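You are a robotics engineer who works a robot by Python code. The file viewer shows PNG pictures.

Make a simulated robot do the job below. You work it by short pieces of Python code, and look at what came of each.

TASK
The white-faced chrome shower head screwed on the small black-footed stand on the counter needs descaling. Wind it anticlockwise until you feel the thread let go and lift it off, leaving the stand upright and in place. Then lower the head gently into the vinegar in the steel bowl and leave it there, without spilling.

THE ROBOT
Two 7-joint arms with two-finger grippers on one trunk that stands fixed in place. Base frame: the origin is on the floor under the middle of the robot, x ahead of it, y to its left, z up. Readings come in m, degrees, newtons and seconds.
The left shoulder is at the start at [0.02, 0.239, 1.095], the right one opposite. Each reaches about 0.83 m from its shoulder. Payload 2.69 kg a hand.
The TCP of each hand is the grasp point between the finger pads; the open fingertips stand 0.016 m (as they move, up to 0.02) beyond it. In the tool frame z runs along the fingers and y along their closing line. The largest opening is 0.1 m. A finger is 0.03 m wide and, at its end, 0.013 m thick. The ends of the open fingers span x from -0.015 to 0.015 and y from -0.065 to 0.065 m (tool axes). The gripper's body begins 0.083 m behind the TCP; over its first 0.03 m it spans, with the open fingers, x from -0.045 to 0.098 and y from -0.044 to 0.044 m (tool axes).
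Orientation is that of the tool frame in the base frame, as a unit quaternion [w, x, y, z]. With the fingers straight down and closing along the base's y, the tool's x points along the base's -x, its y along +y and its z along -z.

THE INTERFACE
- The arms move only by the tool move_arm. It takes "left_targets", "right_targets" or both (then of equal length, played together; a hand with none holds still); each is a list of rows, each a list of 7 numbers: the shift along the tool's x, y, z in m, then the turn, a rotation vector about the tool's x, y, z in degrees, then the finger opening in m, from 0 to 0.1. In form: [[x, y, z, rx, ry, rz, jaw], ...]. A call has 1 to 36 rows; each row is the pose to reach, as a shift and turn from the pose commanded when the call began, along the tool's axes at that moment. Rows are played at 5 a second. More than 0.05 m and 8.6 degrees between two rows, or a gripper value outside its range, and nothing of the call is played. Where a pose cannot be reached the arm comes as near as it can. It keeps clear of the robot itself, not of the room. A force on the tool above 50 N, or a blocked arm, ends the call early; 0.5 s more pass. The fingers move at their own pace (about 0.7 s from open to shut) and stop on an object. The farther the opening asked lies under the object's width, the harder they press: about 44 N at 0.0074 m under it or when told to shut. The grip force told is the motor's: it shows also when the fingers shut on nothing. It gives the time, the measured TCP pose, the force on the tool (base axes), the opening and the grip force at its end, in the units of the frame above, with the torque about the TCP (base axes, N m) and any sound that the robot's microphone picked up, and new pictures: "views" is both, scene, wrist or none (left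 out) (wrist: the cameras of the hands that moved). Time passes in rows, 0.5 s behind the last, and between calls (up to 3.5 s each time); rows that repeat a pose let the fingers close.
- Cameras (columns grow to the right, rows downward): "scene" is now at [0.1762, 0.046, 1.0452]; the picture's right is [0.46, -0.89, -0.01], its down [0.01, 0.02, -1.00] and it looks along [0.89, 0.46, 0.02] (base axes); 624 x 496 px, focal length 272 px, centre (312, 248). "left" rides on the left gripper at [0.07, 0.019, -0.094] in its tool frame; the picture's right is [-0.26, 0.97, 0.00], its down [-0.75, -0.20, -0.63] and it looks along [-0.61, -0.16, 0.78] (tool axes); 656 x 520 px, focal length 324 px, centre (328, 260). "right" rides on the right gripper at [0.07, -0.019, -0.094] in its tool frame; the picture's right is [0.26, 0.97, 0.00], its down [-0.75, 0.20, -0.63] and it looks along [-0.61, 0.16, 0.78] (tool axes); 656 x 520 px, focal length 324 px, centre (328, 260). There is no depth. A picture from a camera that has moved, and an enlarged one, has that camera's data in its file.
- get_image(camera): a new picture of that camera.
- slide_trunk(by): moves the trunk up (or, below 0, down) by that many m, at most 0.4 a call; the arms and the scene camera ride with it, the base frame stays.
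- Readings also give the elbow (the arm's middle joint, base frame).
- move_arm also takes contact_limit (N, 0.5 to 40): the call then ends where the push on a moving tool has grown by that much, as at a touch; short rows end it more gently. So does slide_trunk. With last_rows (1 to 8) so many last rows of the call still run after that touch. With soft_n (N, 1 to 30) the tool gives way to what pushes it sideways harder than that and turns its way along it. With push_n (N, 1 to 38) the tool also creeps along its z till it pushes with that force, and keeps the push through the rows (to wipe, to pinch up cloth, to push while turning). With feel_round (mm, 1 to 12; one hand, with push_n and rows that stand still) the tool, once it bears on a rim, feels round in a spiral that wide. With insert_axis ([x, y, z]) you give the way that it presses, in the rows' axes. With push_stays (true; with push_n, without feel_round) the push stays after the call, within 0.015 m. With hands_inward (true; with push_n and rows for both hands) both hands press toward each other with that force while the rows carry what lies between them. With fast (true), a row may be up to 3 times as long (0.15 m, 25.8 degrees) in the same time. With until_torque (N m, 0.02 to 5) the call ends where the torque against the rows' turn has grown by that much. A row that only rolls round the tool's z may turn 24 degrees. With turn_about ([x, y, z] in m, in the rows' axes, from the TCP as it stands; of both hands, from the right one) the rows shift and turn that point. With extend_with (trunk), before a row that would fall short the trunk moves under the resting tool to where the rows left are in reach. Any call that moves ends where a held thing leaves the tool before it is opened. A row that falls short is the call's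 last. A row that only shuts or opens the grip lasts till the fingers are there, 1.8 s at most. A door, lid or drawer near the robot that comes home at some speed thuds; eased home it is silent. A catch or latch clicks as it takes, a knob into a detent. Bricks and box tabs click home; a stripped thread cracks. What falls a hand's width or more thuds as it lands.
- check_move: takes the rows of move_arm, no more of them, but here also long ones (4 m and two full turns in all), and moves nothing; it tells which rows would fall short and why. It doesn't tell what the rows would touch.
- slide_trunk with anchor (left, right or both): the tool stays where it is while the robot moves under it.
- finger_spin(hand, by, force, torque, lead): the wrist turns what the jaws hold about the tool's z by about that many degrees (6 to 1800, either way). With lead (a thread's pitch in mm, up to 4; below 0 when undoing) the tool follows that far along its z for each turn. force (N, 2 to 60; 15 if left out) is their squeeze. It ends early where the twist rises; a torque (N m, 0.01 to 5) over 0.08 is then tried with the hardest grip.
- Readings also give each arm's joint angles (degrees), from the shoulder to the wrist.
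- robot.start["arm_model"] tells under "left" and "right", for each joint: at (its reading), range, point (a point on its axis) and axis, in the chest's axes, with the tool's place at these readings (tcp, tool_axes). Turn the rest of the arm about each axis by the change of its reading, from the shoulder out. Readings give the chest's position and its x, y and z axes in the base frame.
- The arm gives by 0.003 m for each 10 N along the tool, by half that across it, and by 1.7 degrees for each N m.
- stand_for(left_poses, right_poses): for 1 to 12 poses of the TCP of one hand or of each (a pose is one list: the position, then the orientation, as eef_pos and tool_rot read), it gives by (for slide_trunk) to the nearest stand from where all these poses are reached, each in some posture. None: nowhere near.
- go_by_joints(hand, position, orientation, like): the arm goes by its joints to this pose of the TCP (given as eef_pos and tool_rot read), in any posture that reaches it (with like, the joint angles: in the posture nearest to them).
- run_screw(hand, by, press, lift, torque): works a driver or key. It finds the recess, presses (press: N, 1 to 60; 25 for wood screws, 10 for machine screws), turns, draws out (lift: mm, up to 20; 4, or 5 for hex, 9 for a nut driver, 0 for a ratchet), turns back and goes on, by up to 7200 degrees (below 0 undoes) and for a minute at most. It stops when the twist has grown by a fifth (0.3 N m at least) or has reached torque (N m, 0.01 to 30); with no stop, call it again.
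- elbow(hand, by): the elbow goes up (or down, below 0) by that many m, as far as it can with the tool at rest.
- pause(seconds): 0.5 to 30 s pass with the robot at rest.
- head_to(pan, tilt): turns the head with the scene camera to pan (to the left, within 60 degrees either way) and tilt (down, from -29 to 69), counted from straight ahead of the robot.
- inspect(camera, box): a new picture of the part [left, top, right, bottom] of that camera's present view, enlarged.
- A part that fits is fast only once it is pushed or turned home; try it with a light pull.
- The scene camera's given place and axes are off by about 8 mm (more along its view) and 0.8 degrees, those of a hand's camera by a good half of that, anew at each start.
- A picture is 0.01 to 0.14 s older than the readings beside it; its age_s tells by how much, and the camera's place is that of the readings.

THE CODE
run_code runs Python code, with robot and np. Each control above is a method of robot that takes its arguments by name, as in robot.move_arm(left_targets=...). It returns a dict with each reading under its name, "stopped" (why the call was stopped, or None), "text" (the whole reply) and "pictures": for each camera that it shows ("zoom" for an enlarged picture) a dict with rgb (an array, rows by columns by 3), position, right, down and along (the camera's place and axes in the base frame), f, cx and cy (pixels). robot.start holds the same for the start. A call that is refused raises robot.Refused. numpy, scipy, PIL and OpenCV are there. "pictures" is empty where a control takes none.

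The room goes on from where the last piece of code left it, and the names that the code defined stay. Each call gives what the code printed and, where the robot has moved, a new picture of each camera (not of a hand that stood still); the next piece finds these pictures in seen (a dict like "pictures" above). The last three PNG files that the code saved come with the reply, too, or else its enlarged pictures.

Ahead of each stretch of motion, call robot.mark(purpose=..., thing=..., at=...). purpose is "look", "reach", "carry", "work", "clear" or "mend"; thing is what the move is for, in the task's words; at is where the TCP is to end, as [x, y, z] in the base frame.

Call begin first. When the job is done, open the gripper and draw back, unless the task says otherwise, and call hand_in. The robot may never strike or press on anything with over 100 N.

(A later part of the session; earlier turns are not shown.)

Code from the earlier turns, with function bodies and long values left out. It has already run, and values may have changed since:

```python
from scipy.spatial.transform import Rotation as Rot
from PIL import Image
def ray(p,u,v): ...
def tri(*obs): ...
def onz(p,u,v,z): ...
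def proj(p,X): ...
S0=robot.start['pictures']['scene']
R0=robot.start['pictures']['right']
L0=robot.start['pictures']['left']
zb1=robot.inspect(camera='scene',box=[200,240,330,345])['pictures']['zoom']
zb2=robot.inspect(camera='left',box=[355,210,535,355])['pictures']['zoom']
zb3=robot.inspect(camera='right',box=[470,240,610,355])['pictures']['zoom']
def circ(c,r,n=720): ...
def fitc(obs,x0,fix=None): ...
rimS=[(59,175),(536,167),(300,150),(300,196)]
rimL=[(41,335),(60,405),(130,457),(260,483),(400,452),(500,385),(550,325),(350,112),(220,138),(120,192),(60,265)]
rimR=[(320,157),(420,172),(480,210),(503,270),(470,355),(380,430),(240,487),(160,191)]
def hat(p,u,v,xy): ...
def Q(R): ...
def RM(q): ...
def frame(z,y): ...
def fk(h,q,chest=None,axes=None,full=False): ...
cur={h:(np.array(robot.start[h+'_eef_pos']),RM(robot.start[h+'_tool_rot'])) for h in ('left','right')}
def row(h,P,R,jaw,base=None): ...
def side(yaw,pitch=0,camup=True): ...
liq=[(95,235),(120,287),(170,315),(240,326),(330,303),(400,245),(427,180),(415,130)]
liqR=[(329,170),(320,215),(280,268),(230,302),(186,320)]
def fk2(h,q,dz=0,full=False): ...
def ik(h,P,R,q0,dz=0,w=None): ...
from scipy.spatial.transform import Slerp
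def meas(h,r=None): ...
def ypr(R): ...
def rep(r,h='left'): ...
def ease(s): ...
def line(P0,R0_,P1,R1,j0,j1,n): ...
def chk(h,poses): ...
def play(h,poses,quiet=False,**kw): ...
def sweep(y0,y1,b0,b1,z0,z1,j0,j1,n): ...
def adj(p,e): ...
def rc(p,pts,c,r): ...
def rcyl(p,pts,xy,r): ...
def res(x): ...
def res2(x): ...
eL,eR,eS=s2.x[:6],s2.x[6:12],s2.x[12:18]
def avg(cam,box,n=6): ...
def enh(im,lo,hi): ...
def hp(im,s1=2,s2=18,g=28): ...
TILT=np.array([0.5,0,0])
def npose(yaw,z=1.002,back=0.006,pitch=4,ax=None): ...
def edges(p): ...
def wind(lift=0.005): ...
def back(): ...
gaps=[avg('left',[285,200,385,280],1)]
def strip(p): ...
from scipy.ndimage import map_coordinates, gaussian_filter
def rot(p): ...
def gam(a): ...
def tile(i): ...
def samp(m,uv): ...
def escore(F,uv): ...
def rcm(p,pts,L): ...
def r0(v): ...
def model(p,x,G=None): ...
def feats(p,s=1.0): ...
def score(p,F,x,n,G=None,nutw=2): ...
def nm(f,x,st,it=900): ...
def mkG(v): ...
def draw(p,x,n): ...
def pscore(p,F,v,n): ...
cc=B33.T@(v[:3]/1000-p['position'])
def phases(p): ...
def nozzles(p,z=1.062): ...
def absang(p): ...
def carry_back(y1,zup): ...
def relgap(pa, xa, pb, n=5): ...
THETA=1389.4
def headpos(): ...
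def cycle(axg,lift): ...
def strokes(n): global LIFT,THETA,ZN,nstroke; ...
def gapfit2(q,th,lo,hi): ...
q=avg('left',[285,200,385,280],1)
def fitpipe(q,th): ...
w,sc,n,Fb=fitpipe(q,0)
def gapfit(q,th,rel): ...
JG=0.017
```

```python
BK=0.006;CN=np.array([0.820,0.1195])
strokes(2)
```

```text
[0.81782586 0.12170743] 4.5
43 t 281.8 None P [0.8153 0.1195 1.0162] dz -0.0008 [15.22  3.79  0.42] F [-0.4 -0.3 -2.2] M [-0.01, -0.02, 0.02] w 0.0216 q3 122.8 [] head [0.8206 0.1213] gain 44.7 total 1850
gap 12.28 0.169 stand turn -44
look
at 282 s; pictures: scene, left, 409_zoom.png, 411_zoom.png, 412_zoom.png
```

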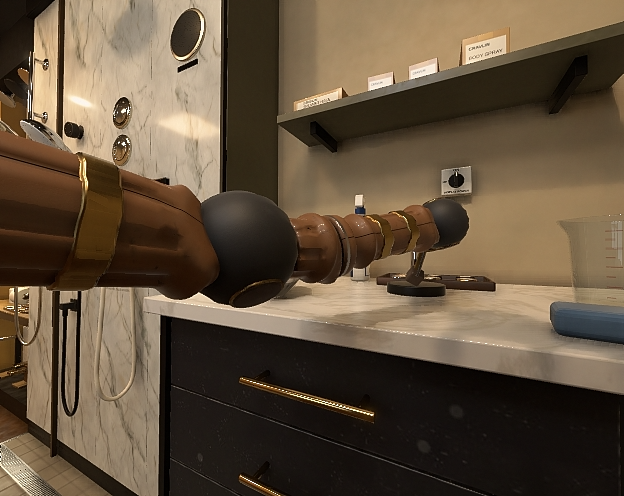

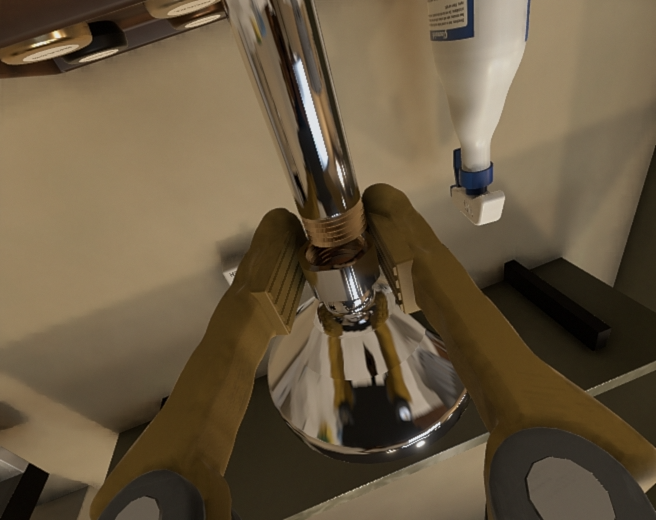

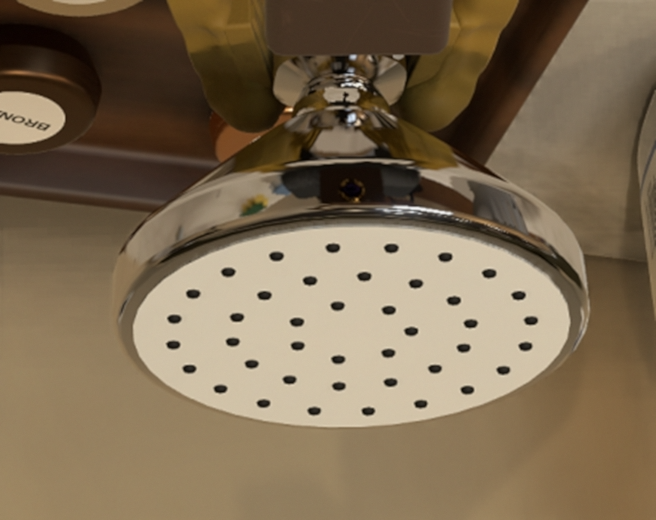

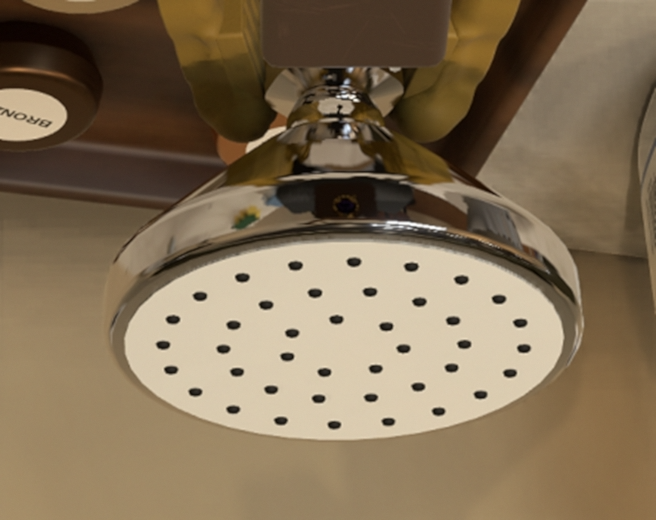

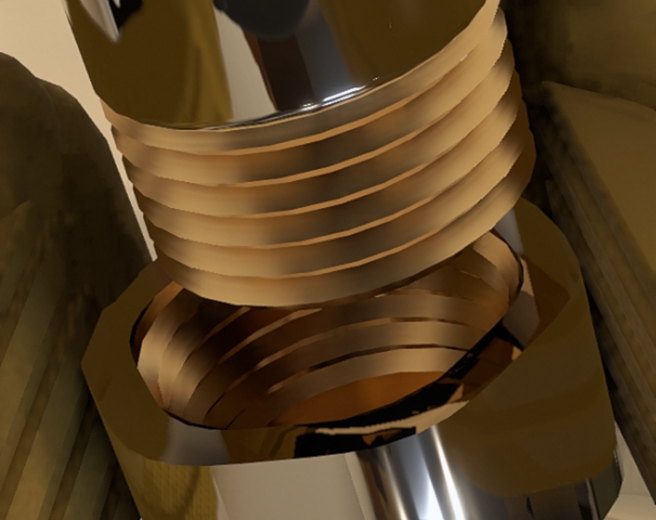

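```python
l=lambda p:adj(p,eL);rr=lambda p:adj(p,eR);s_=lambda p:adj(p,eS)
print('rim',fitc([(l(zb2),rimL),(rr(zb3),rimR)],[0.645,0.40,0.99,0.104]))
print('rim all',fitc([(s_(zb1),rimS),(l(zb2),rimL),(rr(zb3),rimR)],[0.645,0.40,0.99,0.104]))
print('liq',fitc([(l(zb2),liq),(rr(zb3),liqR)],[0.647,0.402,0.93,0.075])[0])
print('corner',tri((s_(S0),143,329),(l(L0),554,150),(rr(R0),620,246)))
print('front edge',onz(rr(R0),200,132,0.899),onz(rr(R0),500,212,0.899),onz(l(L0),100,252,0.899),onz(l(L0),400,181,0.899))
P0_,R0c=cur['left'];PS=np.array([0.568,0.19,0.985]);YS=8
def trap(s,a=0.15):
    s=np.clip(s,0,1);v=1/(1-a)
    return v*s*s/(2*a) if s<a else (1-v*(1-s)**2/(2*a) if s>1-a else v*(s-a/2))
path=[]
Rend0=Rot.from_rotvec(TILT,degrees=True).as_matrix()@side(YS,-3,False);sl=Slerp([0,1],Rot.from_matrix([R0c,Rend0]))
for i in range(1,37):
    up=0.055*ease(min(i/9,1));h_=ease(np.clip((i-4)/24,0,1));dn=ease(np.clip((i-20)/16,0,1));ro=trap((i-9)/27)
    P=P0_+np.r_[(PS-P0_)[:2]*h_,up+(PS[2]-P0_[2]-0.055)*dn]
    path.append((P,sl(h_).as_matrix()@Rot.from_rotvec([0,0,-180*ro],degrees=True).as_matrix(),JG))
for P,R,_ in path[::3]+[path[-1]]: print(P.round(3),'face',(P+R@[-0.057,0,0]).round(3),'cam',(P+R@[0.098,0.02,-0.1]).round(3))
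print(np.round([row('left',*p)[3:6] for p in path[-4:]]))
print(chk('left',path))
```

```text
rim (array([0.6321, 0.3936, 0.9975, 0.1001]), array([1.3, 2. , 0.5, 1.5, 0.9, 2.1, 0.7, 0.4, 1.4, 0. , 1.7, 1.8, 1.1,
       0.7, 0.3, 0.5, 1. , 1.2, 0.7]))
rim all (array([0.6318, 0.3936, 0.9978, 0.1001]), array([2.2, 0.8, 2.7, 2.1, 1.4, 1.9, 0.5, 1.5, 0.8, 2.1, 0.6, 0.6, 1.6,
       0.1, 1.8, 1.7, 0.8, 0.1, 0.4, 0.1, 1.3, 1.3, 0.9]))
liq [0.6334 0.3951 0.9269 0.0721]
corner (array([0.4987, 0.5787, 0.8969]), [0.0014, 0.0017, 0.0024])
front edge [ 0.48532261 -0.18671889  0.899     ] [0.49021488 0.31290102 0.899     ] [ 0.48548255 -0.10899638  0.899     ] [0.48984503 0.37866546 0.899     ]
[0.818 0.119 1.017] face [0.822 0.119 1.074] cam [0.71  0.111 0.926]
[0.818 0.119 1.038] face [0.822 0.119 1.095] cam [0.71  0.111 0.947]
[0.807 0.122 1.063] face [0.811 0.122 1.12 ] cam [0.7   0.115 0.972]
[0.779 0.13  1.07 ] face [0.782 0.131 1.127] cam [0.673 0.123 0.977]
[0.739 0.141 1.07 ] face [0.737 0.156 1.125] cam [0.64  0.113 0.974]
[0.693 0.154 1.07 ] face [0.686 0.189 1.115] cam [0.604 0.09  0.982]
[0.647 0.168 1.07 ] face [0.638 0.217 1.097] cam [0.563 0.074 1.005]
[0.607 0.179 1.067] face [0.598 0.235 1.071] cam [0.525 0.068 1.036]
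[0.579 0.187 1.051] face [0.572 0.24  1.032] cam [0.494 0.074 1.059]
[0.568 0.19  1.028] face [0.564 0.232 0.989] cam [0.478 0.091 1.074]
[0.568 0.19  1.005] face [0.568 0.213 0.953] cam [0.473 0.118 1.081]
[0.568 0.19  0.989] face [0.57  0.195 0.932] cam [0.468 0.148 1.079]
[0.568 0.19  0.985] face [0.571 0.191 0.928] cam [0.467 0.155 1.077]
[[  11.   10. -171.]
 [  11.   10. -175.]
 [  11.   11. -178.]
 [  11.   11. -179.]]
every row is in reach
at 282 s; pictures: scene
```

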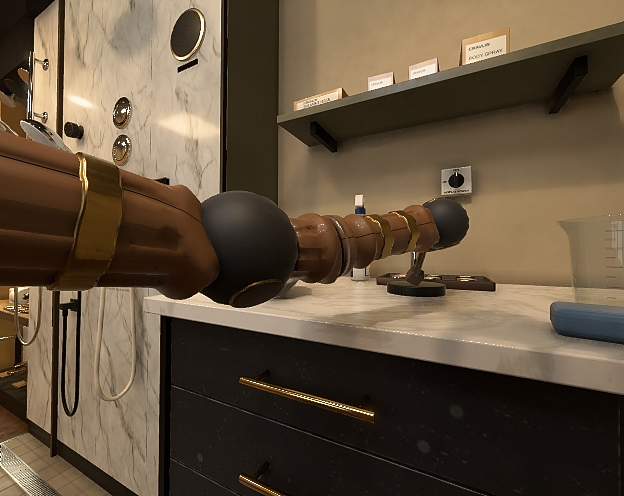

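```python
robot.mark(purpose='carry',thing='shower head',at=[0.568,0.19,0.957])
r=play('left',path);print(r['left_elbow'])
g1=robot.inspect(camera='scene',box=[200,170,480,393])['pictures']['zoom']
g2=robot.inspect(camera='right',box=[280,170,520,360])['pictures']['zoom']
```

```text
t 290.1 stop None P [0.5656 0.1896 0.9872] ypr [ 7.85 -3.05 -0.68] F [0.2, -0.5, -2.8] M [-0.05, -0.05, -0.03] w 0.0213 ff 23.0 q [49.9, 38.1, 125.9, 125.0, -21.8, 79.7, 66.6] chest [0.0181, -0.0009, 1.0338]
   > left joints allow a turn about the tool's z of: [350.0, -120.0]
[0.2359, 0.4182, 0.8746]
at 290 s; pictures: scene, left, 417_zoom.png, 418_zoom.png
```

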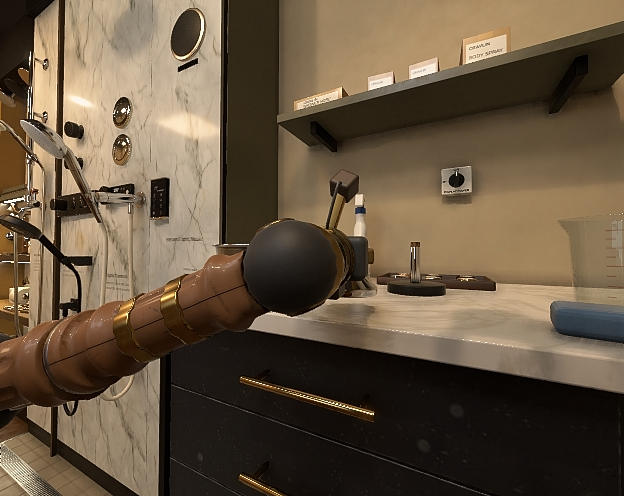

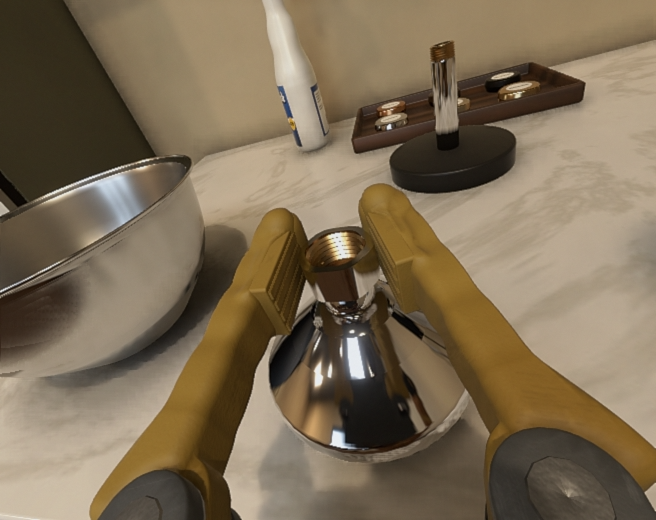

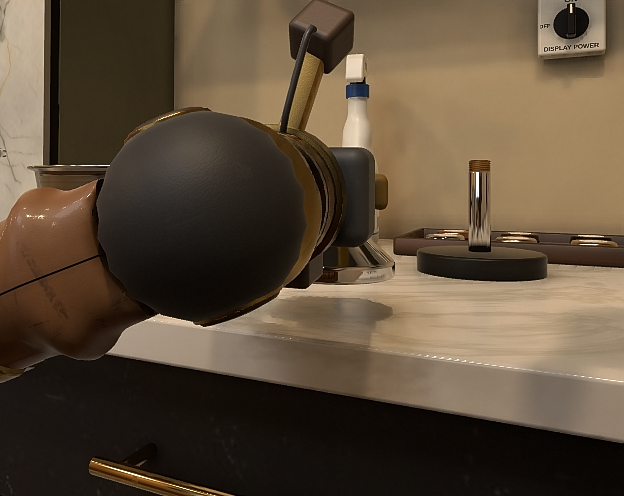

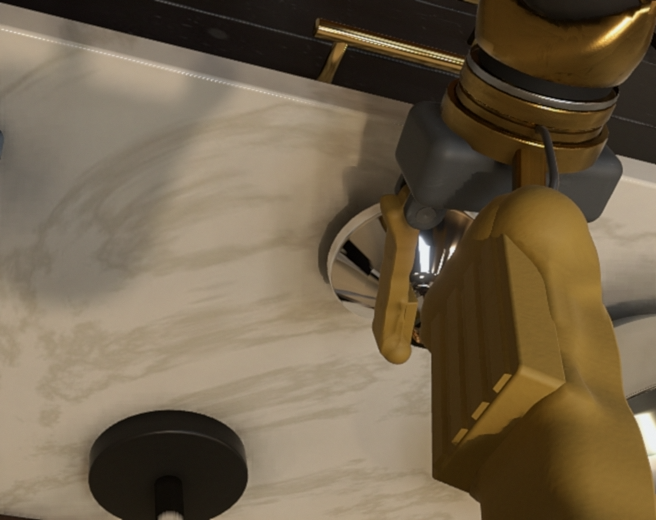

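```python
L5=seen['left']
Pc,Rc=cur['left']
ps=[(Pc+[0,0,-d],Rc,JG) for d in (0.005,0.01,0.015,0.02,0.024,0.027,0.0295,0.032,0.034,0.036,0.038,0.04)]
r=play('left',ps,contact_limit=3)
k1=robot.inspect(camera='left',box=[215,195,545,470])['pictures']['zoom']
k2=robot.inspect(camera='scene',box=[310,255,410,335])['pictures']['zoom']
```

```text
t 292.3 stop stopped in row 8 (left hand): the force on the tool changed by as much as was asked; the commanded pose now lies on the row's line, as far along as the tool got P [0.5655 0.1895 0.9611] ypr [ 8.02 -3.11 -0.35] F [0.0, 1.8, 0.0] M [-0.03, 0.0, 0.02] w 0.0213 ff 23.3 q [47.1, 38.5, 124.1, 123.9, -25.8, 78.0, 69.9] chest [0.018, -0.0008, 1.0338]
   > left joints allow a turn about the tool's z of: [350.0, -120.0]
   > stopped in row 8 (left hand): the force on the tool changed by as much as was asked; the commanded pose now lies on the row's line, as far along as the tool got
at 292 s; pictures: scene, left, 421_zoom.png, 422_zoom.png
```

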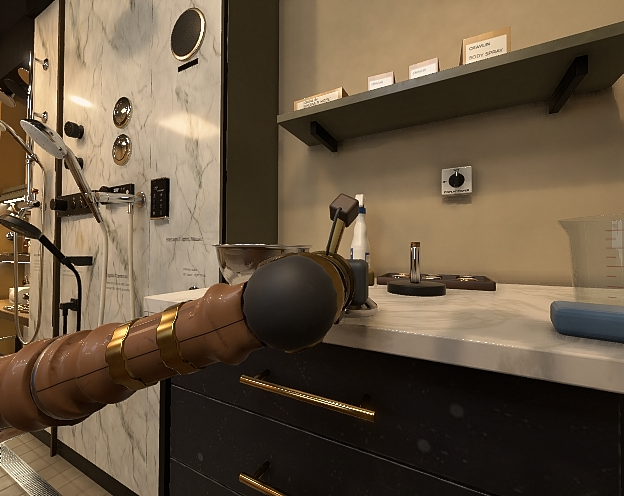

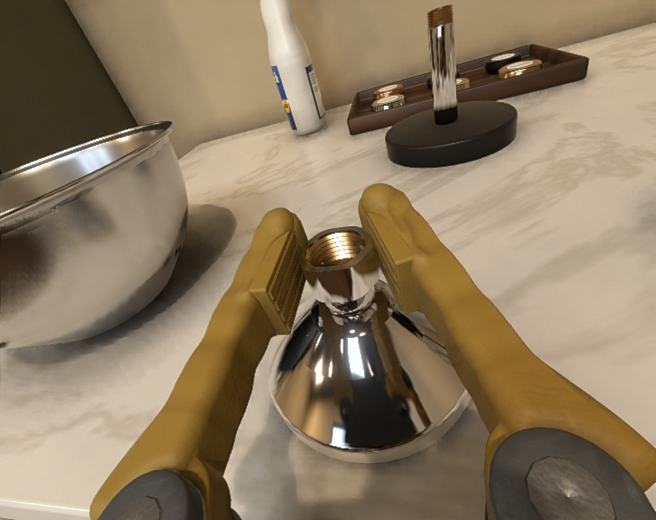

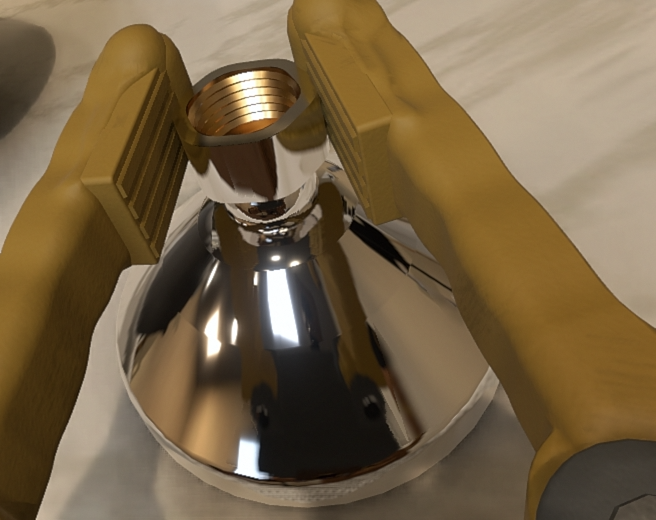

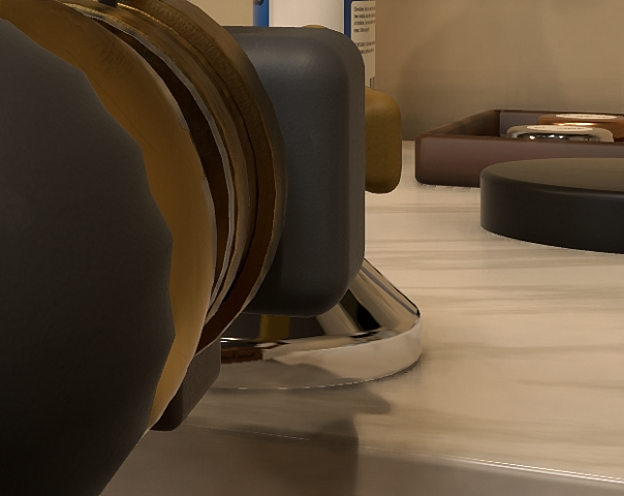

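```python
print(fitc([(l(k1),[(180,115),(190,85),(225,66),(265,59),(296,66),(309,90),(300,118),(262,140),(215,146),(186,136)])],[0.565,0.19,0.965,0.013],fix={3:0.013}))
print(fitc([(l(k1),[(150,432),(200,480),(260,502),(320,505),(400,480),(460,440),(495,392)])],[0.565,0.19,0.902,0.0448],fix={3:0.0448}))
print(hat(l(k1),244,102,(0.564,0.19)))
NUT=np.array([0.5645,0.1900,0.957])
Pc,Rc=cur['left']
Rt=Rot.from_rotvec(TILT,degrees=True).as_matrix()
YG=10;RG=Rt@side(YG,50,True);PG=NUT+[0,0,0.011]-0.004*np.array([np.cos(np.radians(YG)),np.sin(np.radians(YG)),0])
reg=[(Pc,Rc,0.042)]
sl=Slerp([0,1],Rot.from_matrix([Rc,RG]))
for i in range(1,13):
    s=ease(i/12);reg.append((Pc+(PG-Pc)*s+[0,0,0.008*np.sin(np.pi*i/12)],sl(s).as_matrix(),0.042))
BW=np.array([0.632,0.394]);RB=Rt@side(15,50,True)
test=reg+line(PG,RG,PG+[0,0,0.13],RG,0.02,0.02,5)+line(PG+[0,0,0.13],RG,np.r_[BW,1.098],RB,.02,.02,8)+line(np.r_[BW,1.098],RB,np.r_[BW,0.965],RB,.02,.02,6)
print(chk('left',test))
```

```text
(array([0.5675, 0.1934, 0.9629, 0.013 ]), array([ 6.7,  6.5,  4.2,  1.9,  1.3,  6.1,  5. ,  4. ,  1.2,  0.9, -0. ]))
(array([0.5667, 0.1939, 0.9053, 0.0448]), array([ 1.6,  1.3,  1.1,  1.2,  3.4,  0.4,  0.7, -0. ]))
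[0.5634 0.192  0.9651]
every row is in reach
at 292 s; pictures: scene
```

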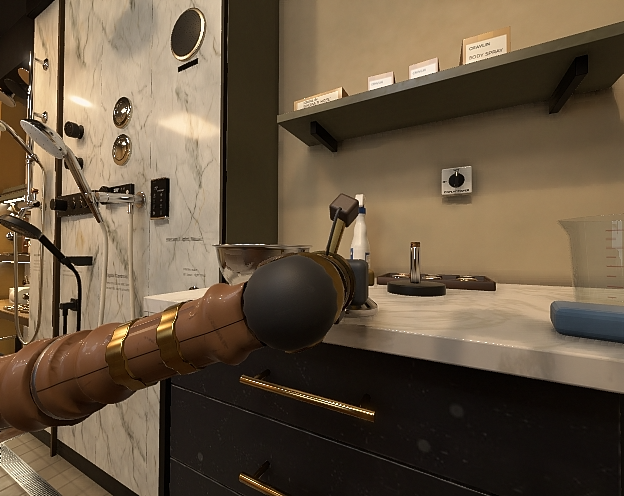

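```python
NUT=np.array([0.5655,0.1895,0.957]);PG=NUT+[0,0,0.010]-0.003*np.array([np.cos(np.radians(YG)),np.sin(np.radians(YG)),0])
reg=[(Pc,Rc,0.042)]
for i in range(1,13):
    s=ease(i/12);reg.append((Pc+(PG-Pc)*s+[0,0,0.008*np.sin(np.pi*i/12)],sl(s).as_matrix(),0.042))
robot.mark(purpose='reach',thing='shower head',at=[float(v) for v in PG])
r=play('left',reg);print(PG,r['left_elbow'])
k1=robot.inspect(camera='left',box=[200,120,480,342])['pictures']['zoom']
k2=robot.inspect(camera='scene',box=[290,225,410,325])['pictures']['zoom']
```

```text
t 295.6 stop None P [0.5637 0.188  0.9676] ypr [10.75 49.4  -0.54] F [0.2, -0.4, -0.3] M [-0.01, 0.01, 0.01] w 0.0417 ff 0.2 q [83.8, 37.3, 115.5, 108.1, 50.4, 100.5, 67.9] chest [0.0181, -0.0009, 1.0335]
   > left joints allow a turn about the tool's z of: [250.0, -120.0]
[0.56254558 0.18897906 0.967     ] [0.2884, 0.4135, 1.0176]
at 296 s; pictures: scene, left, 427_zoom.png, 428_zoom.png
```

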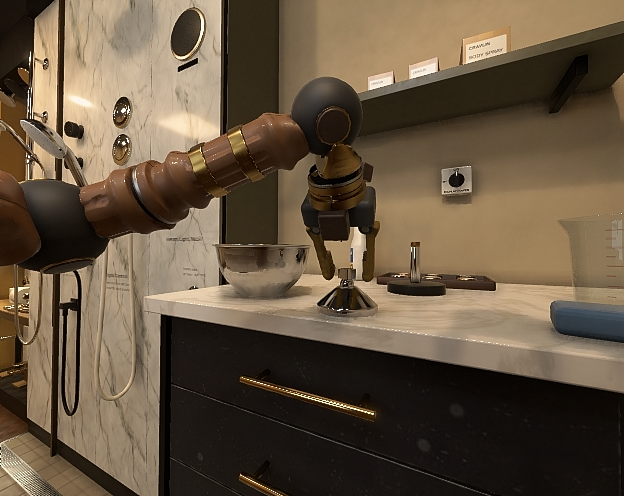

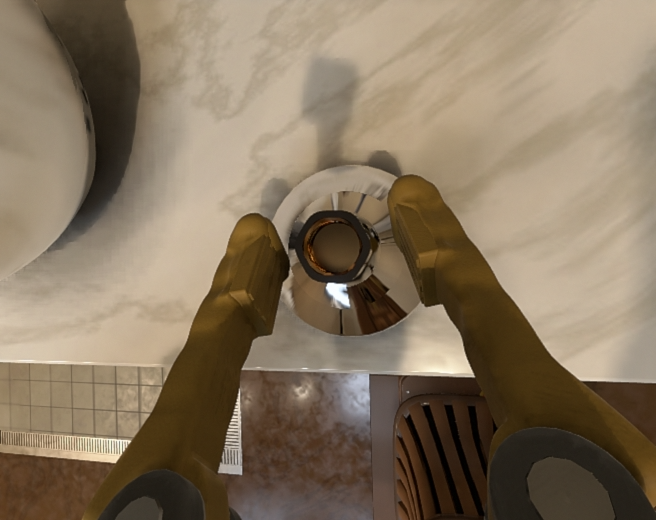

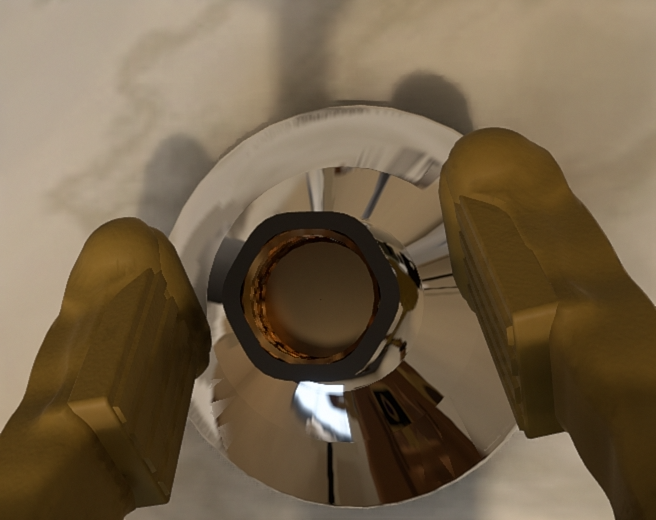

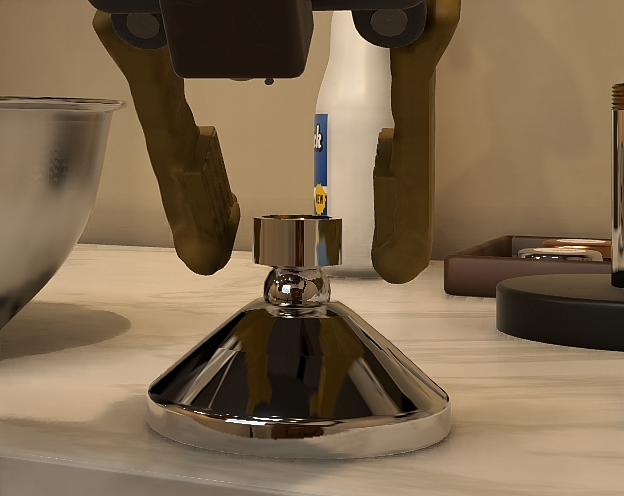

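```python
PG2=PG+[0,0.0012,-0.0015]
r=play('left',[(PG2,RG,0.034),(PG2,RG,0.019)])
if 0.022<r['left_gripper_width']<0.03 and r['left_finger_force']>15:
    robot.mark(purpose='carry',thing='shower head',at=[0.629,0.393,0.968])
    r=play('left',line(PG2,RG,PG2+[0.005,0.015,0.125],RG,0.019,0.019,9))
k2=robot.inspect(camera='scene',box=[270,130,410,250])['pictures']['zoom']
```

```text
t 296.2 stop None P [0.5632 0.1887 0.9657] ypr [10.43 49.57 -0.34] F [-0.3, -0.7, 4.0] M [-0.13, 0.01, -0.02] w 0.0263 ff 29.8 q [83.7, 37.5, 115.5, 108.2, 50.4, 100.2, 67.9] chest [0.0177, -0.001, 1.0337]
   > left joints allow a turn about the tool's z of: [250.0, -120.0]
t 298.5 stop None P [0.5692 0.2053 1.0887] ypr [10.63 49.77 -0.47] F [0.5, 0.3, -2.1] M [-0.02, 0.01, 0.01] w 0.0263 ff 43.2 q [102.7, 35.9, 113.0, 96.3, 64.0, 103.2, 60.9] chest [0.0173, -0.0005, 1.0335]
   > left joints allow a turn about the tool's z of: [230.0, -120.0]
at 299 s; pictures: scene, left, 432_zoom.png
```

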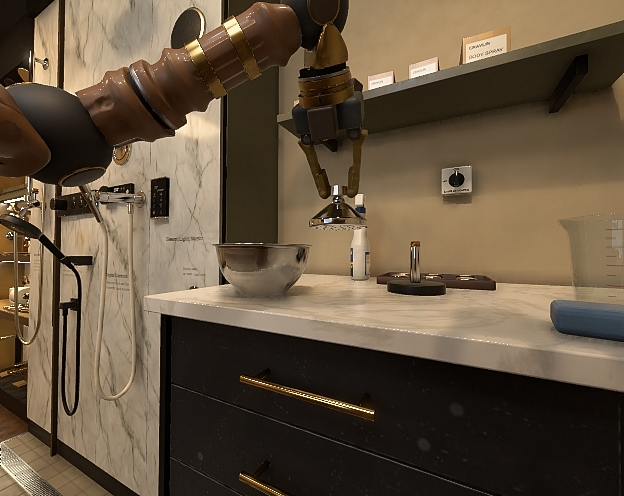

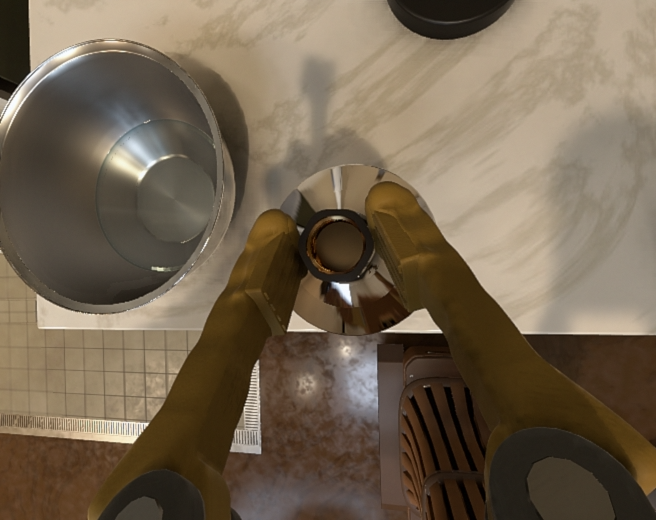

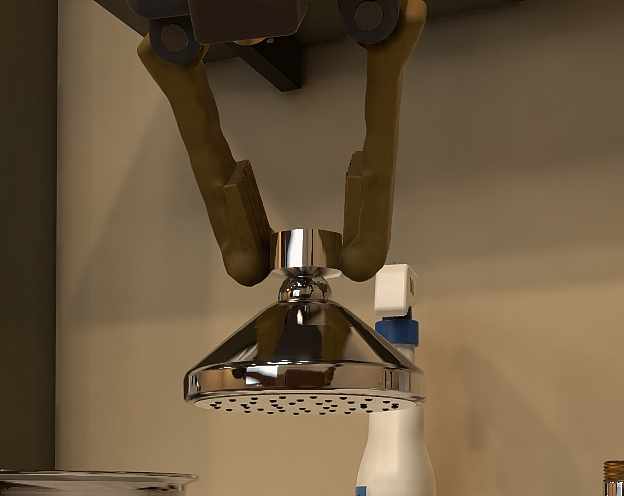

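```python
L6=seen['left'];Pm,Rm=meas('left')
fb=fitc([(l(L6),[(110,39),(50,57),(10,100),(175,63),(215,125),(225,190),(200,255),(150,302),(100,315),(40,298),(5,258)])],[0.632,0.394,0.998,0.1],fix={3:0.1001});print(fb)
fh=fitc([(l(L6),[(350,164),(300,185),(385,170),(350,336),(400,322),(310,327),(435,222)])],[0.57,0.205,1.03,0.0448],fix={3:0.0448});print(fh,Pm)
print('bottom centre',onz(l(L6),177,199,0.903))
off=fh[0][:2]-Pm[:2];BW=fb[0][:2]
PB=np.r_[BW-off,1.0];print(PB)
if np.linalg.norm(BW-[0.632,0.394])<0.012:
    Pc,Rc=cur['left'];PB[:2]+=(Pc-Pm)[:2];sl=Slerp([0,1],Rot.from_matrix([Rc,RB]));ps=[]
    for i in range(1,21):
        s=ease(min(i/13,1));d=ease(np.clip((i-10)/10,0,1))
        ps.append((np.r_[Pc[:2]+(PB-Pc)[:2]*s,Pc[2]+(1.012-Pc[2])*d],sl(s).as_matrix(),0.019))
    c=chk('left',ps);print(c)
    if 'every' in c: r=play('left',ps);print(r['left_elbow'])
    k2=robot.inspect(camera='scene',box=[170,140,360,305])['pictures']['zoom']
```

```text
(array([0.6328, 0.397 , 0.9985, 0.1001]), array([0.9, 1.8, 1.9, 1.1, 4.7, 7.5, 0.5, 2.4, 2.3, 3.3, 0.1, 0. ]))
(array([0.5717, 0.21  , 1.0329, 0.0448]), array([1.7, 3.7, 0.8, 2.3, 2.3, 4.9, 0.9, 0. ])) [0.5692 0.2053 1.0887]
bottom centre [0.63536713 0.39864229 0.903     ]
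[0.6303 0.3923 1.    ]
every row is in reach
t 303.0 stop None P [0.6313 0.3922 1.0117] ypr [15.71 49.78 -0.66] F [-0.9, 0.5, -1.5] M [-0.01, -0.02, 0.02] w 0.0263 ff 42.7 q [92.6, 52.4, 112.0, 84.7, 59.9, 84.4, 42.3] chest [0.0183, 0.0004, 1.033]
   > left joints allow a turn about the tool's z of: [220.0, -140.0]
[0.239, 0.4773, 1.0556]
at 303 s; pictures: scene, left, 436_zoom.png
```

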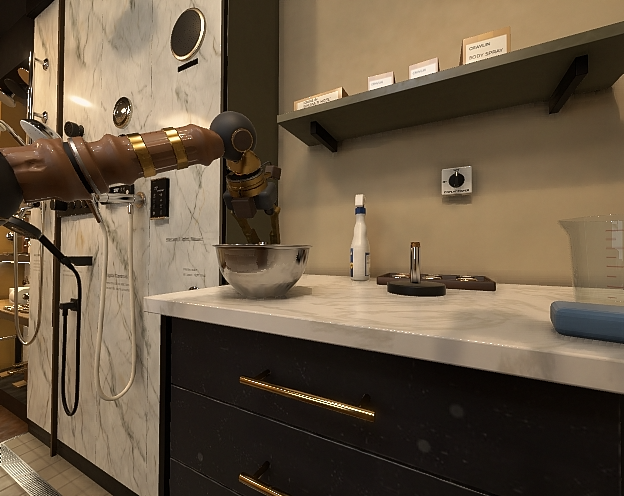

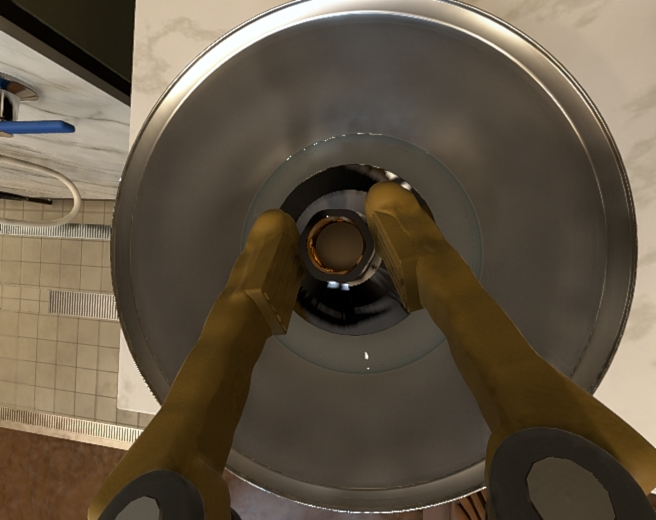

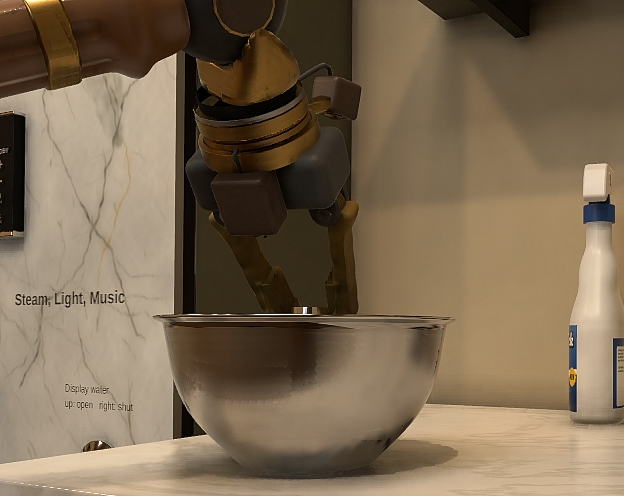

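```python
L7=seen['left']
fb=fitc([(l(L7),[(111,240),(637,245),(380,513),(160,95),(590,100),(148,385),(600,392),(260,487)])],[0.632,0.394,0.998,0.1],fix={3:0.1001});print(fb)
fh=fitc([(l(L7),[(350,164),(300,185),(385,170),(350,336),(400,322),(310,327),(435,222)])],[0.63,0.395,0.95,0.0448],fix={3:0.0448});print(fh)
d=np.clip(fb[0][:2]-fh[0][:2],-0.003,0.003);print(d)
Pc,Rc=cur['left']
dz=list(np.arange(0.004,0.0361,0.004))+list(np.arange(0.038,0.0521,0.002))
r=play('left',[(Pc+np.r_[d*min(1,z/0.02),-z],Rc,0.019) for z in dz],contact_limit=2.5)
k2=robot.inspect(camera='scene',box=[190,180,330,305])['pictures']['zoom']
```

```text
(array([0.6324, 0.3973, 0.9988, 0.1001]), array([ 0.7,  3.1,  2.9,  5.7,  4.6,  2.2, 10.4,  4. , -0. ]))
(array([0.6336, 0.3976, 0.9539, 0.0448]), array([ 1.6,  3.8,  0.8,  2.4,  2.2,  4.8,  0.9, -0. ]))
[-0.0012 -0.0003]
t 305.8 stop stopped in row 12 (left hand): the force on the tool changed by as much as was asked; the commanded pose now lies on the row's line, as far along as the tool got P [0.6275 0.3919 0.9753] ypr [15.54 49.84 -0.56] F [1.3, 0.6, 0.0] M [-0.04, -0.04, 0.0] w 0.0263 ff 43.6 q [89.0, 54.5, 110.3, 87.9, 58.6, 80.7, 45.1] chest [0.0182, 0.0003, 1.033]
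   > left joints allow a turn about the tool's z of: [220.0, -140.0]
   > stopped in row 12 (left hand): the force on the tool changed by as much as was asked; the commanded pose now lies on the row's line, as far along as the tool got
at 306 s; pictures: scene, left, 439_zoom.png
```

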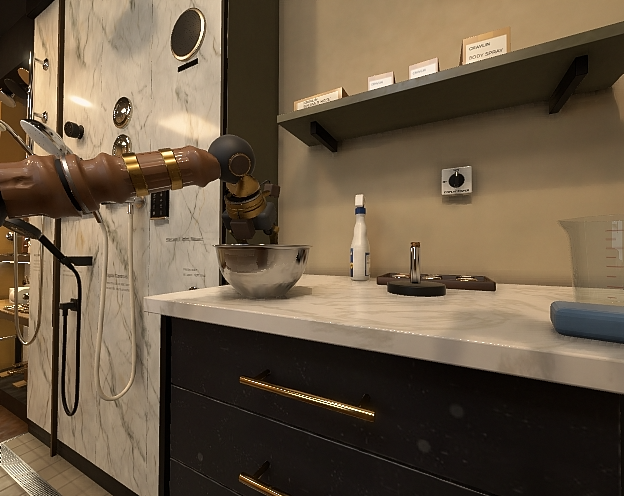

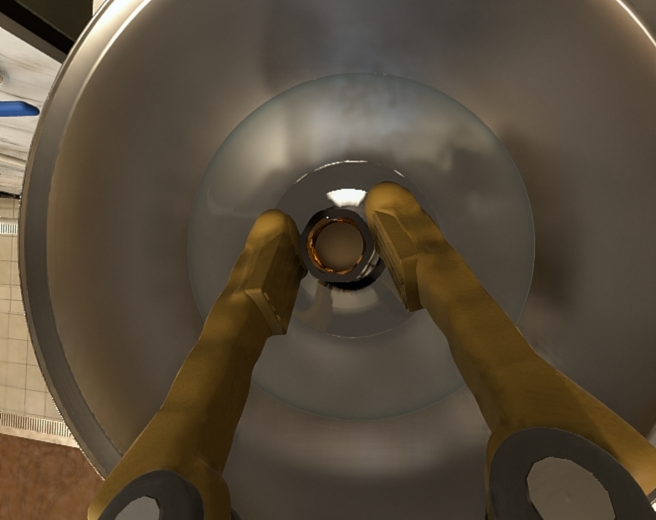

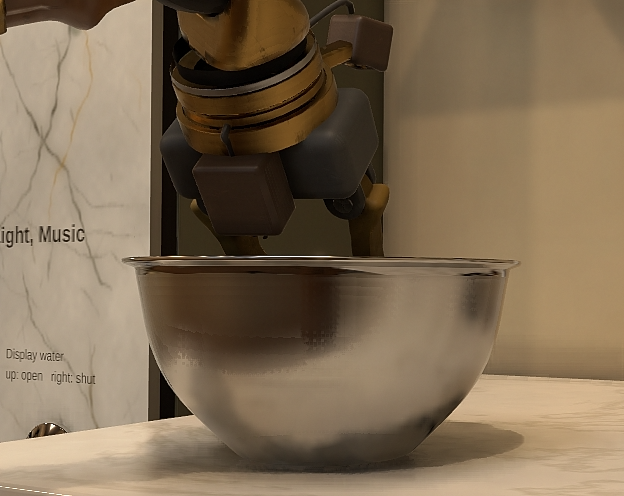

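```python
Pc,Rc=cur['left']
r=play('left',[(Pc+np.array(d),Rc,0.019) for d in ([0.0015,0.0003,-0.0005],[0.0028,0.0005,-0.002],[0.0028,0.0005,-0.0035],[0.0028,0.0005,-0.005],[0.0028,0.0005,-0.0065],[0.0028,0.0005,-0.008])],contact_limit=3)
k2=robot.inspect(camera='scene',box=[190,180,330,305])['pictures']['zoom']
```

```text
t 307.0 stop stopped in row 3 (left hand): the force on the tool changed by as much as was asked; the commanded pose now lies on the row's line, as far along as the tool got P [0.6292 0.3915 0.9738] ypr [15.5  49.94 -0.61] F [-1.9, -0.6, 1.8] M [0.0, 0.05, 0.0] w 0.0263 ff 43.2 q [89.1, 54.2, 110.1, 87.4, 58.7, 80.6, 44.8] chest [0.0184, -0.0005, 1.0335]
   > left joints allow a turn about the tool's z of: [220.0, -140.0]
   > stopped in row 3 (left hand): the force on the tool changed by as much as was asked; the commanded pose now lies on the row's line, as far along as the tool got
at 307 s; pictures: scene, 442_zoom.png
```

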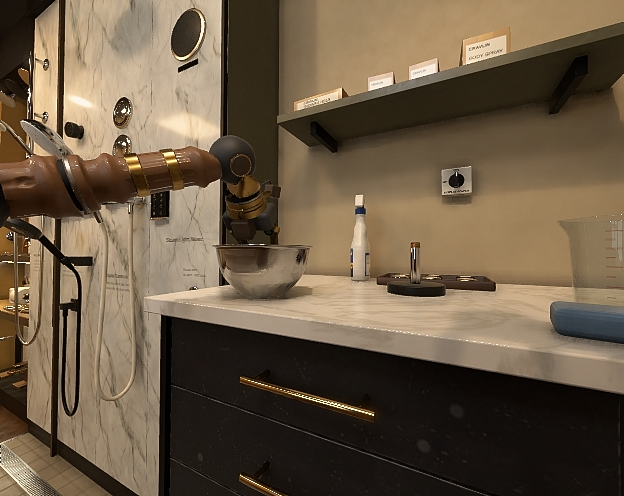

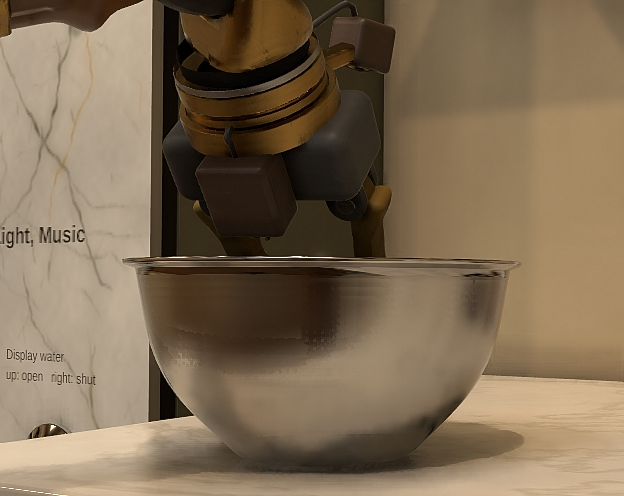

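```python
Pc,Rc=cur['left'];PE=np.array([0.535,0.365,1.13])
robot.mark(purpose='clear',thing='shower head',at=[float(v) for v in PE])
ps=[(Pc,Rc,0.048)]
for i in range(1,15):
    u=ease(i/14);h_=ease(np.clip((i-5)/9,0,1))
    ps.append((np.r_[Pc[:2]+(PE-Pc)[:2]*h_,Pc[2]+(PE[2]-Pc[2])*u],Rc,0.048+0.045*h_))
print(chk('left',ps));r=play('left',ps)
e1_=robot.inspect(camera='left',box=[210,0,510,260])['pictures']['zoom']
e2_=robot.inspect(camera='scene',box=[366,210,476,300])['pictures']['zoom']
e3_=robot.inspect(camera='right',box=[295,315,415,435])['pictures']['zoom']
```

```text
every row is in reach
t 310.6 stop None P [0.5363 0.3658 1.1298] ypr [15.62 49.95 -0.53] F [0.5, 0.1, 0.0] M [0.02, -0.04, -0.01] w 0.0917 ff 0.1 q [106.7, 54.9, 115.7, 96.1, 69.2, 103.5, 47.1] chest [0.0187, -0.0004, 1.0335]
   > left joints allow a turn about the tool's z of: [220.0, -130.0]
at 311 s; pictures: scene, left, 446_zoom.png, 447_zoom.png, 448_zoom.png
```

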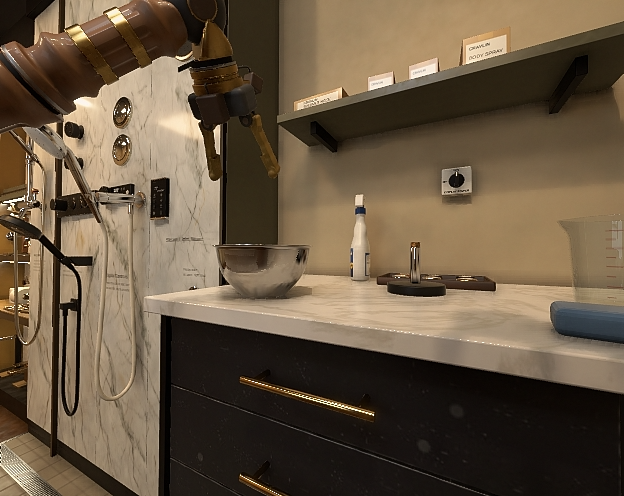

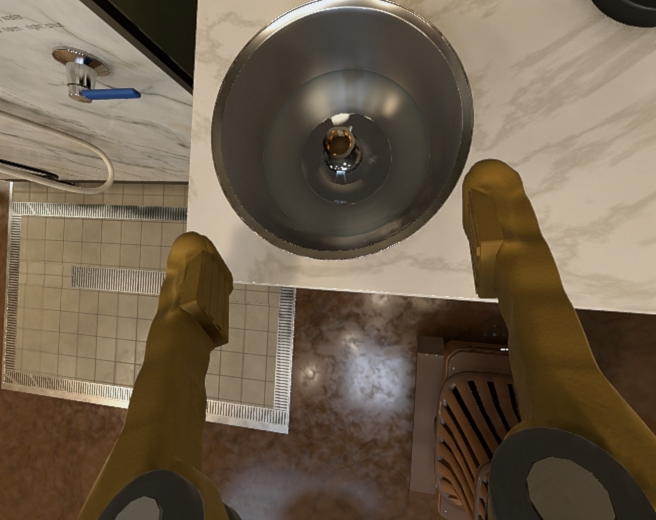

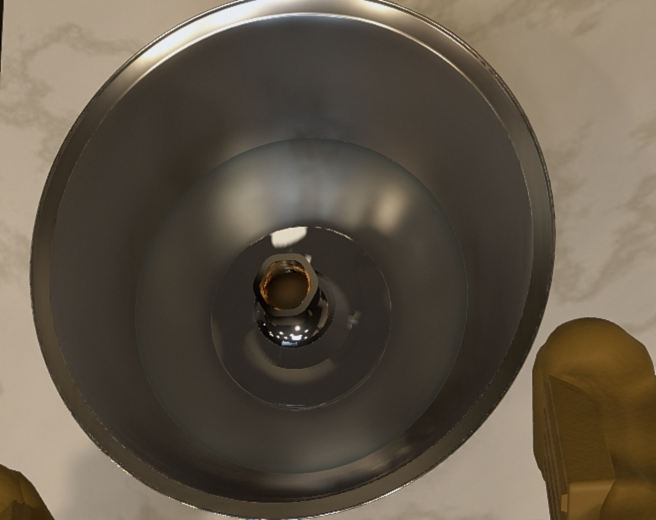

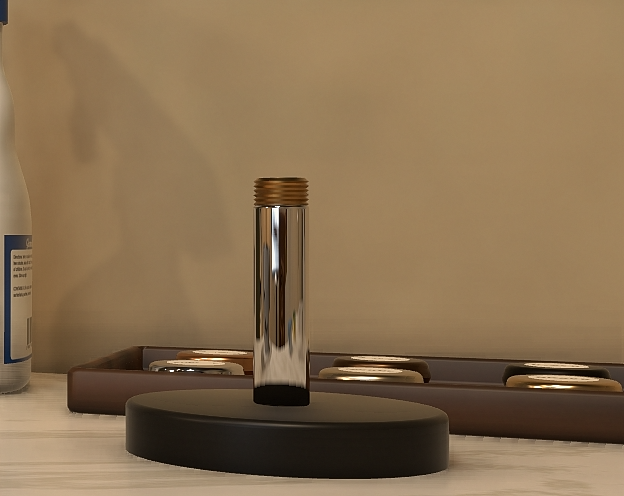

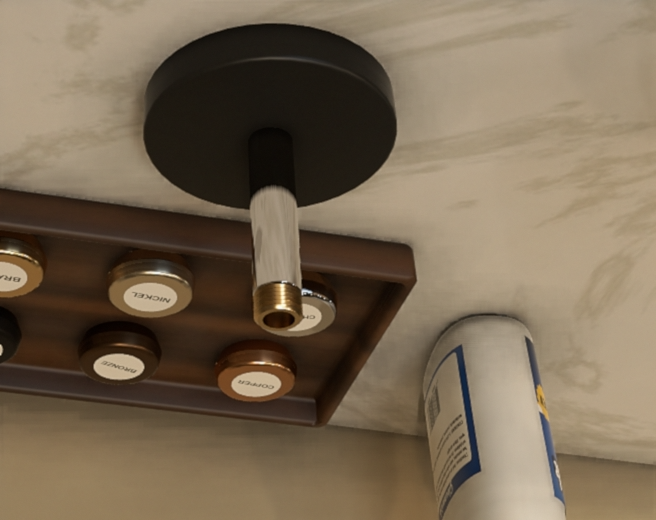

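Request:
hand_in()

```text
Handed in.
```

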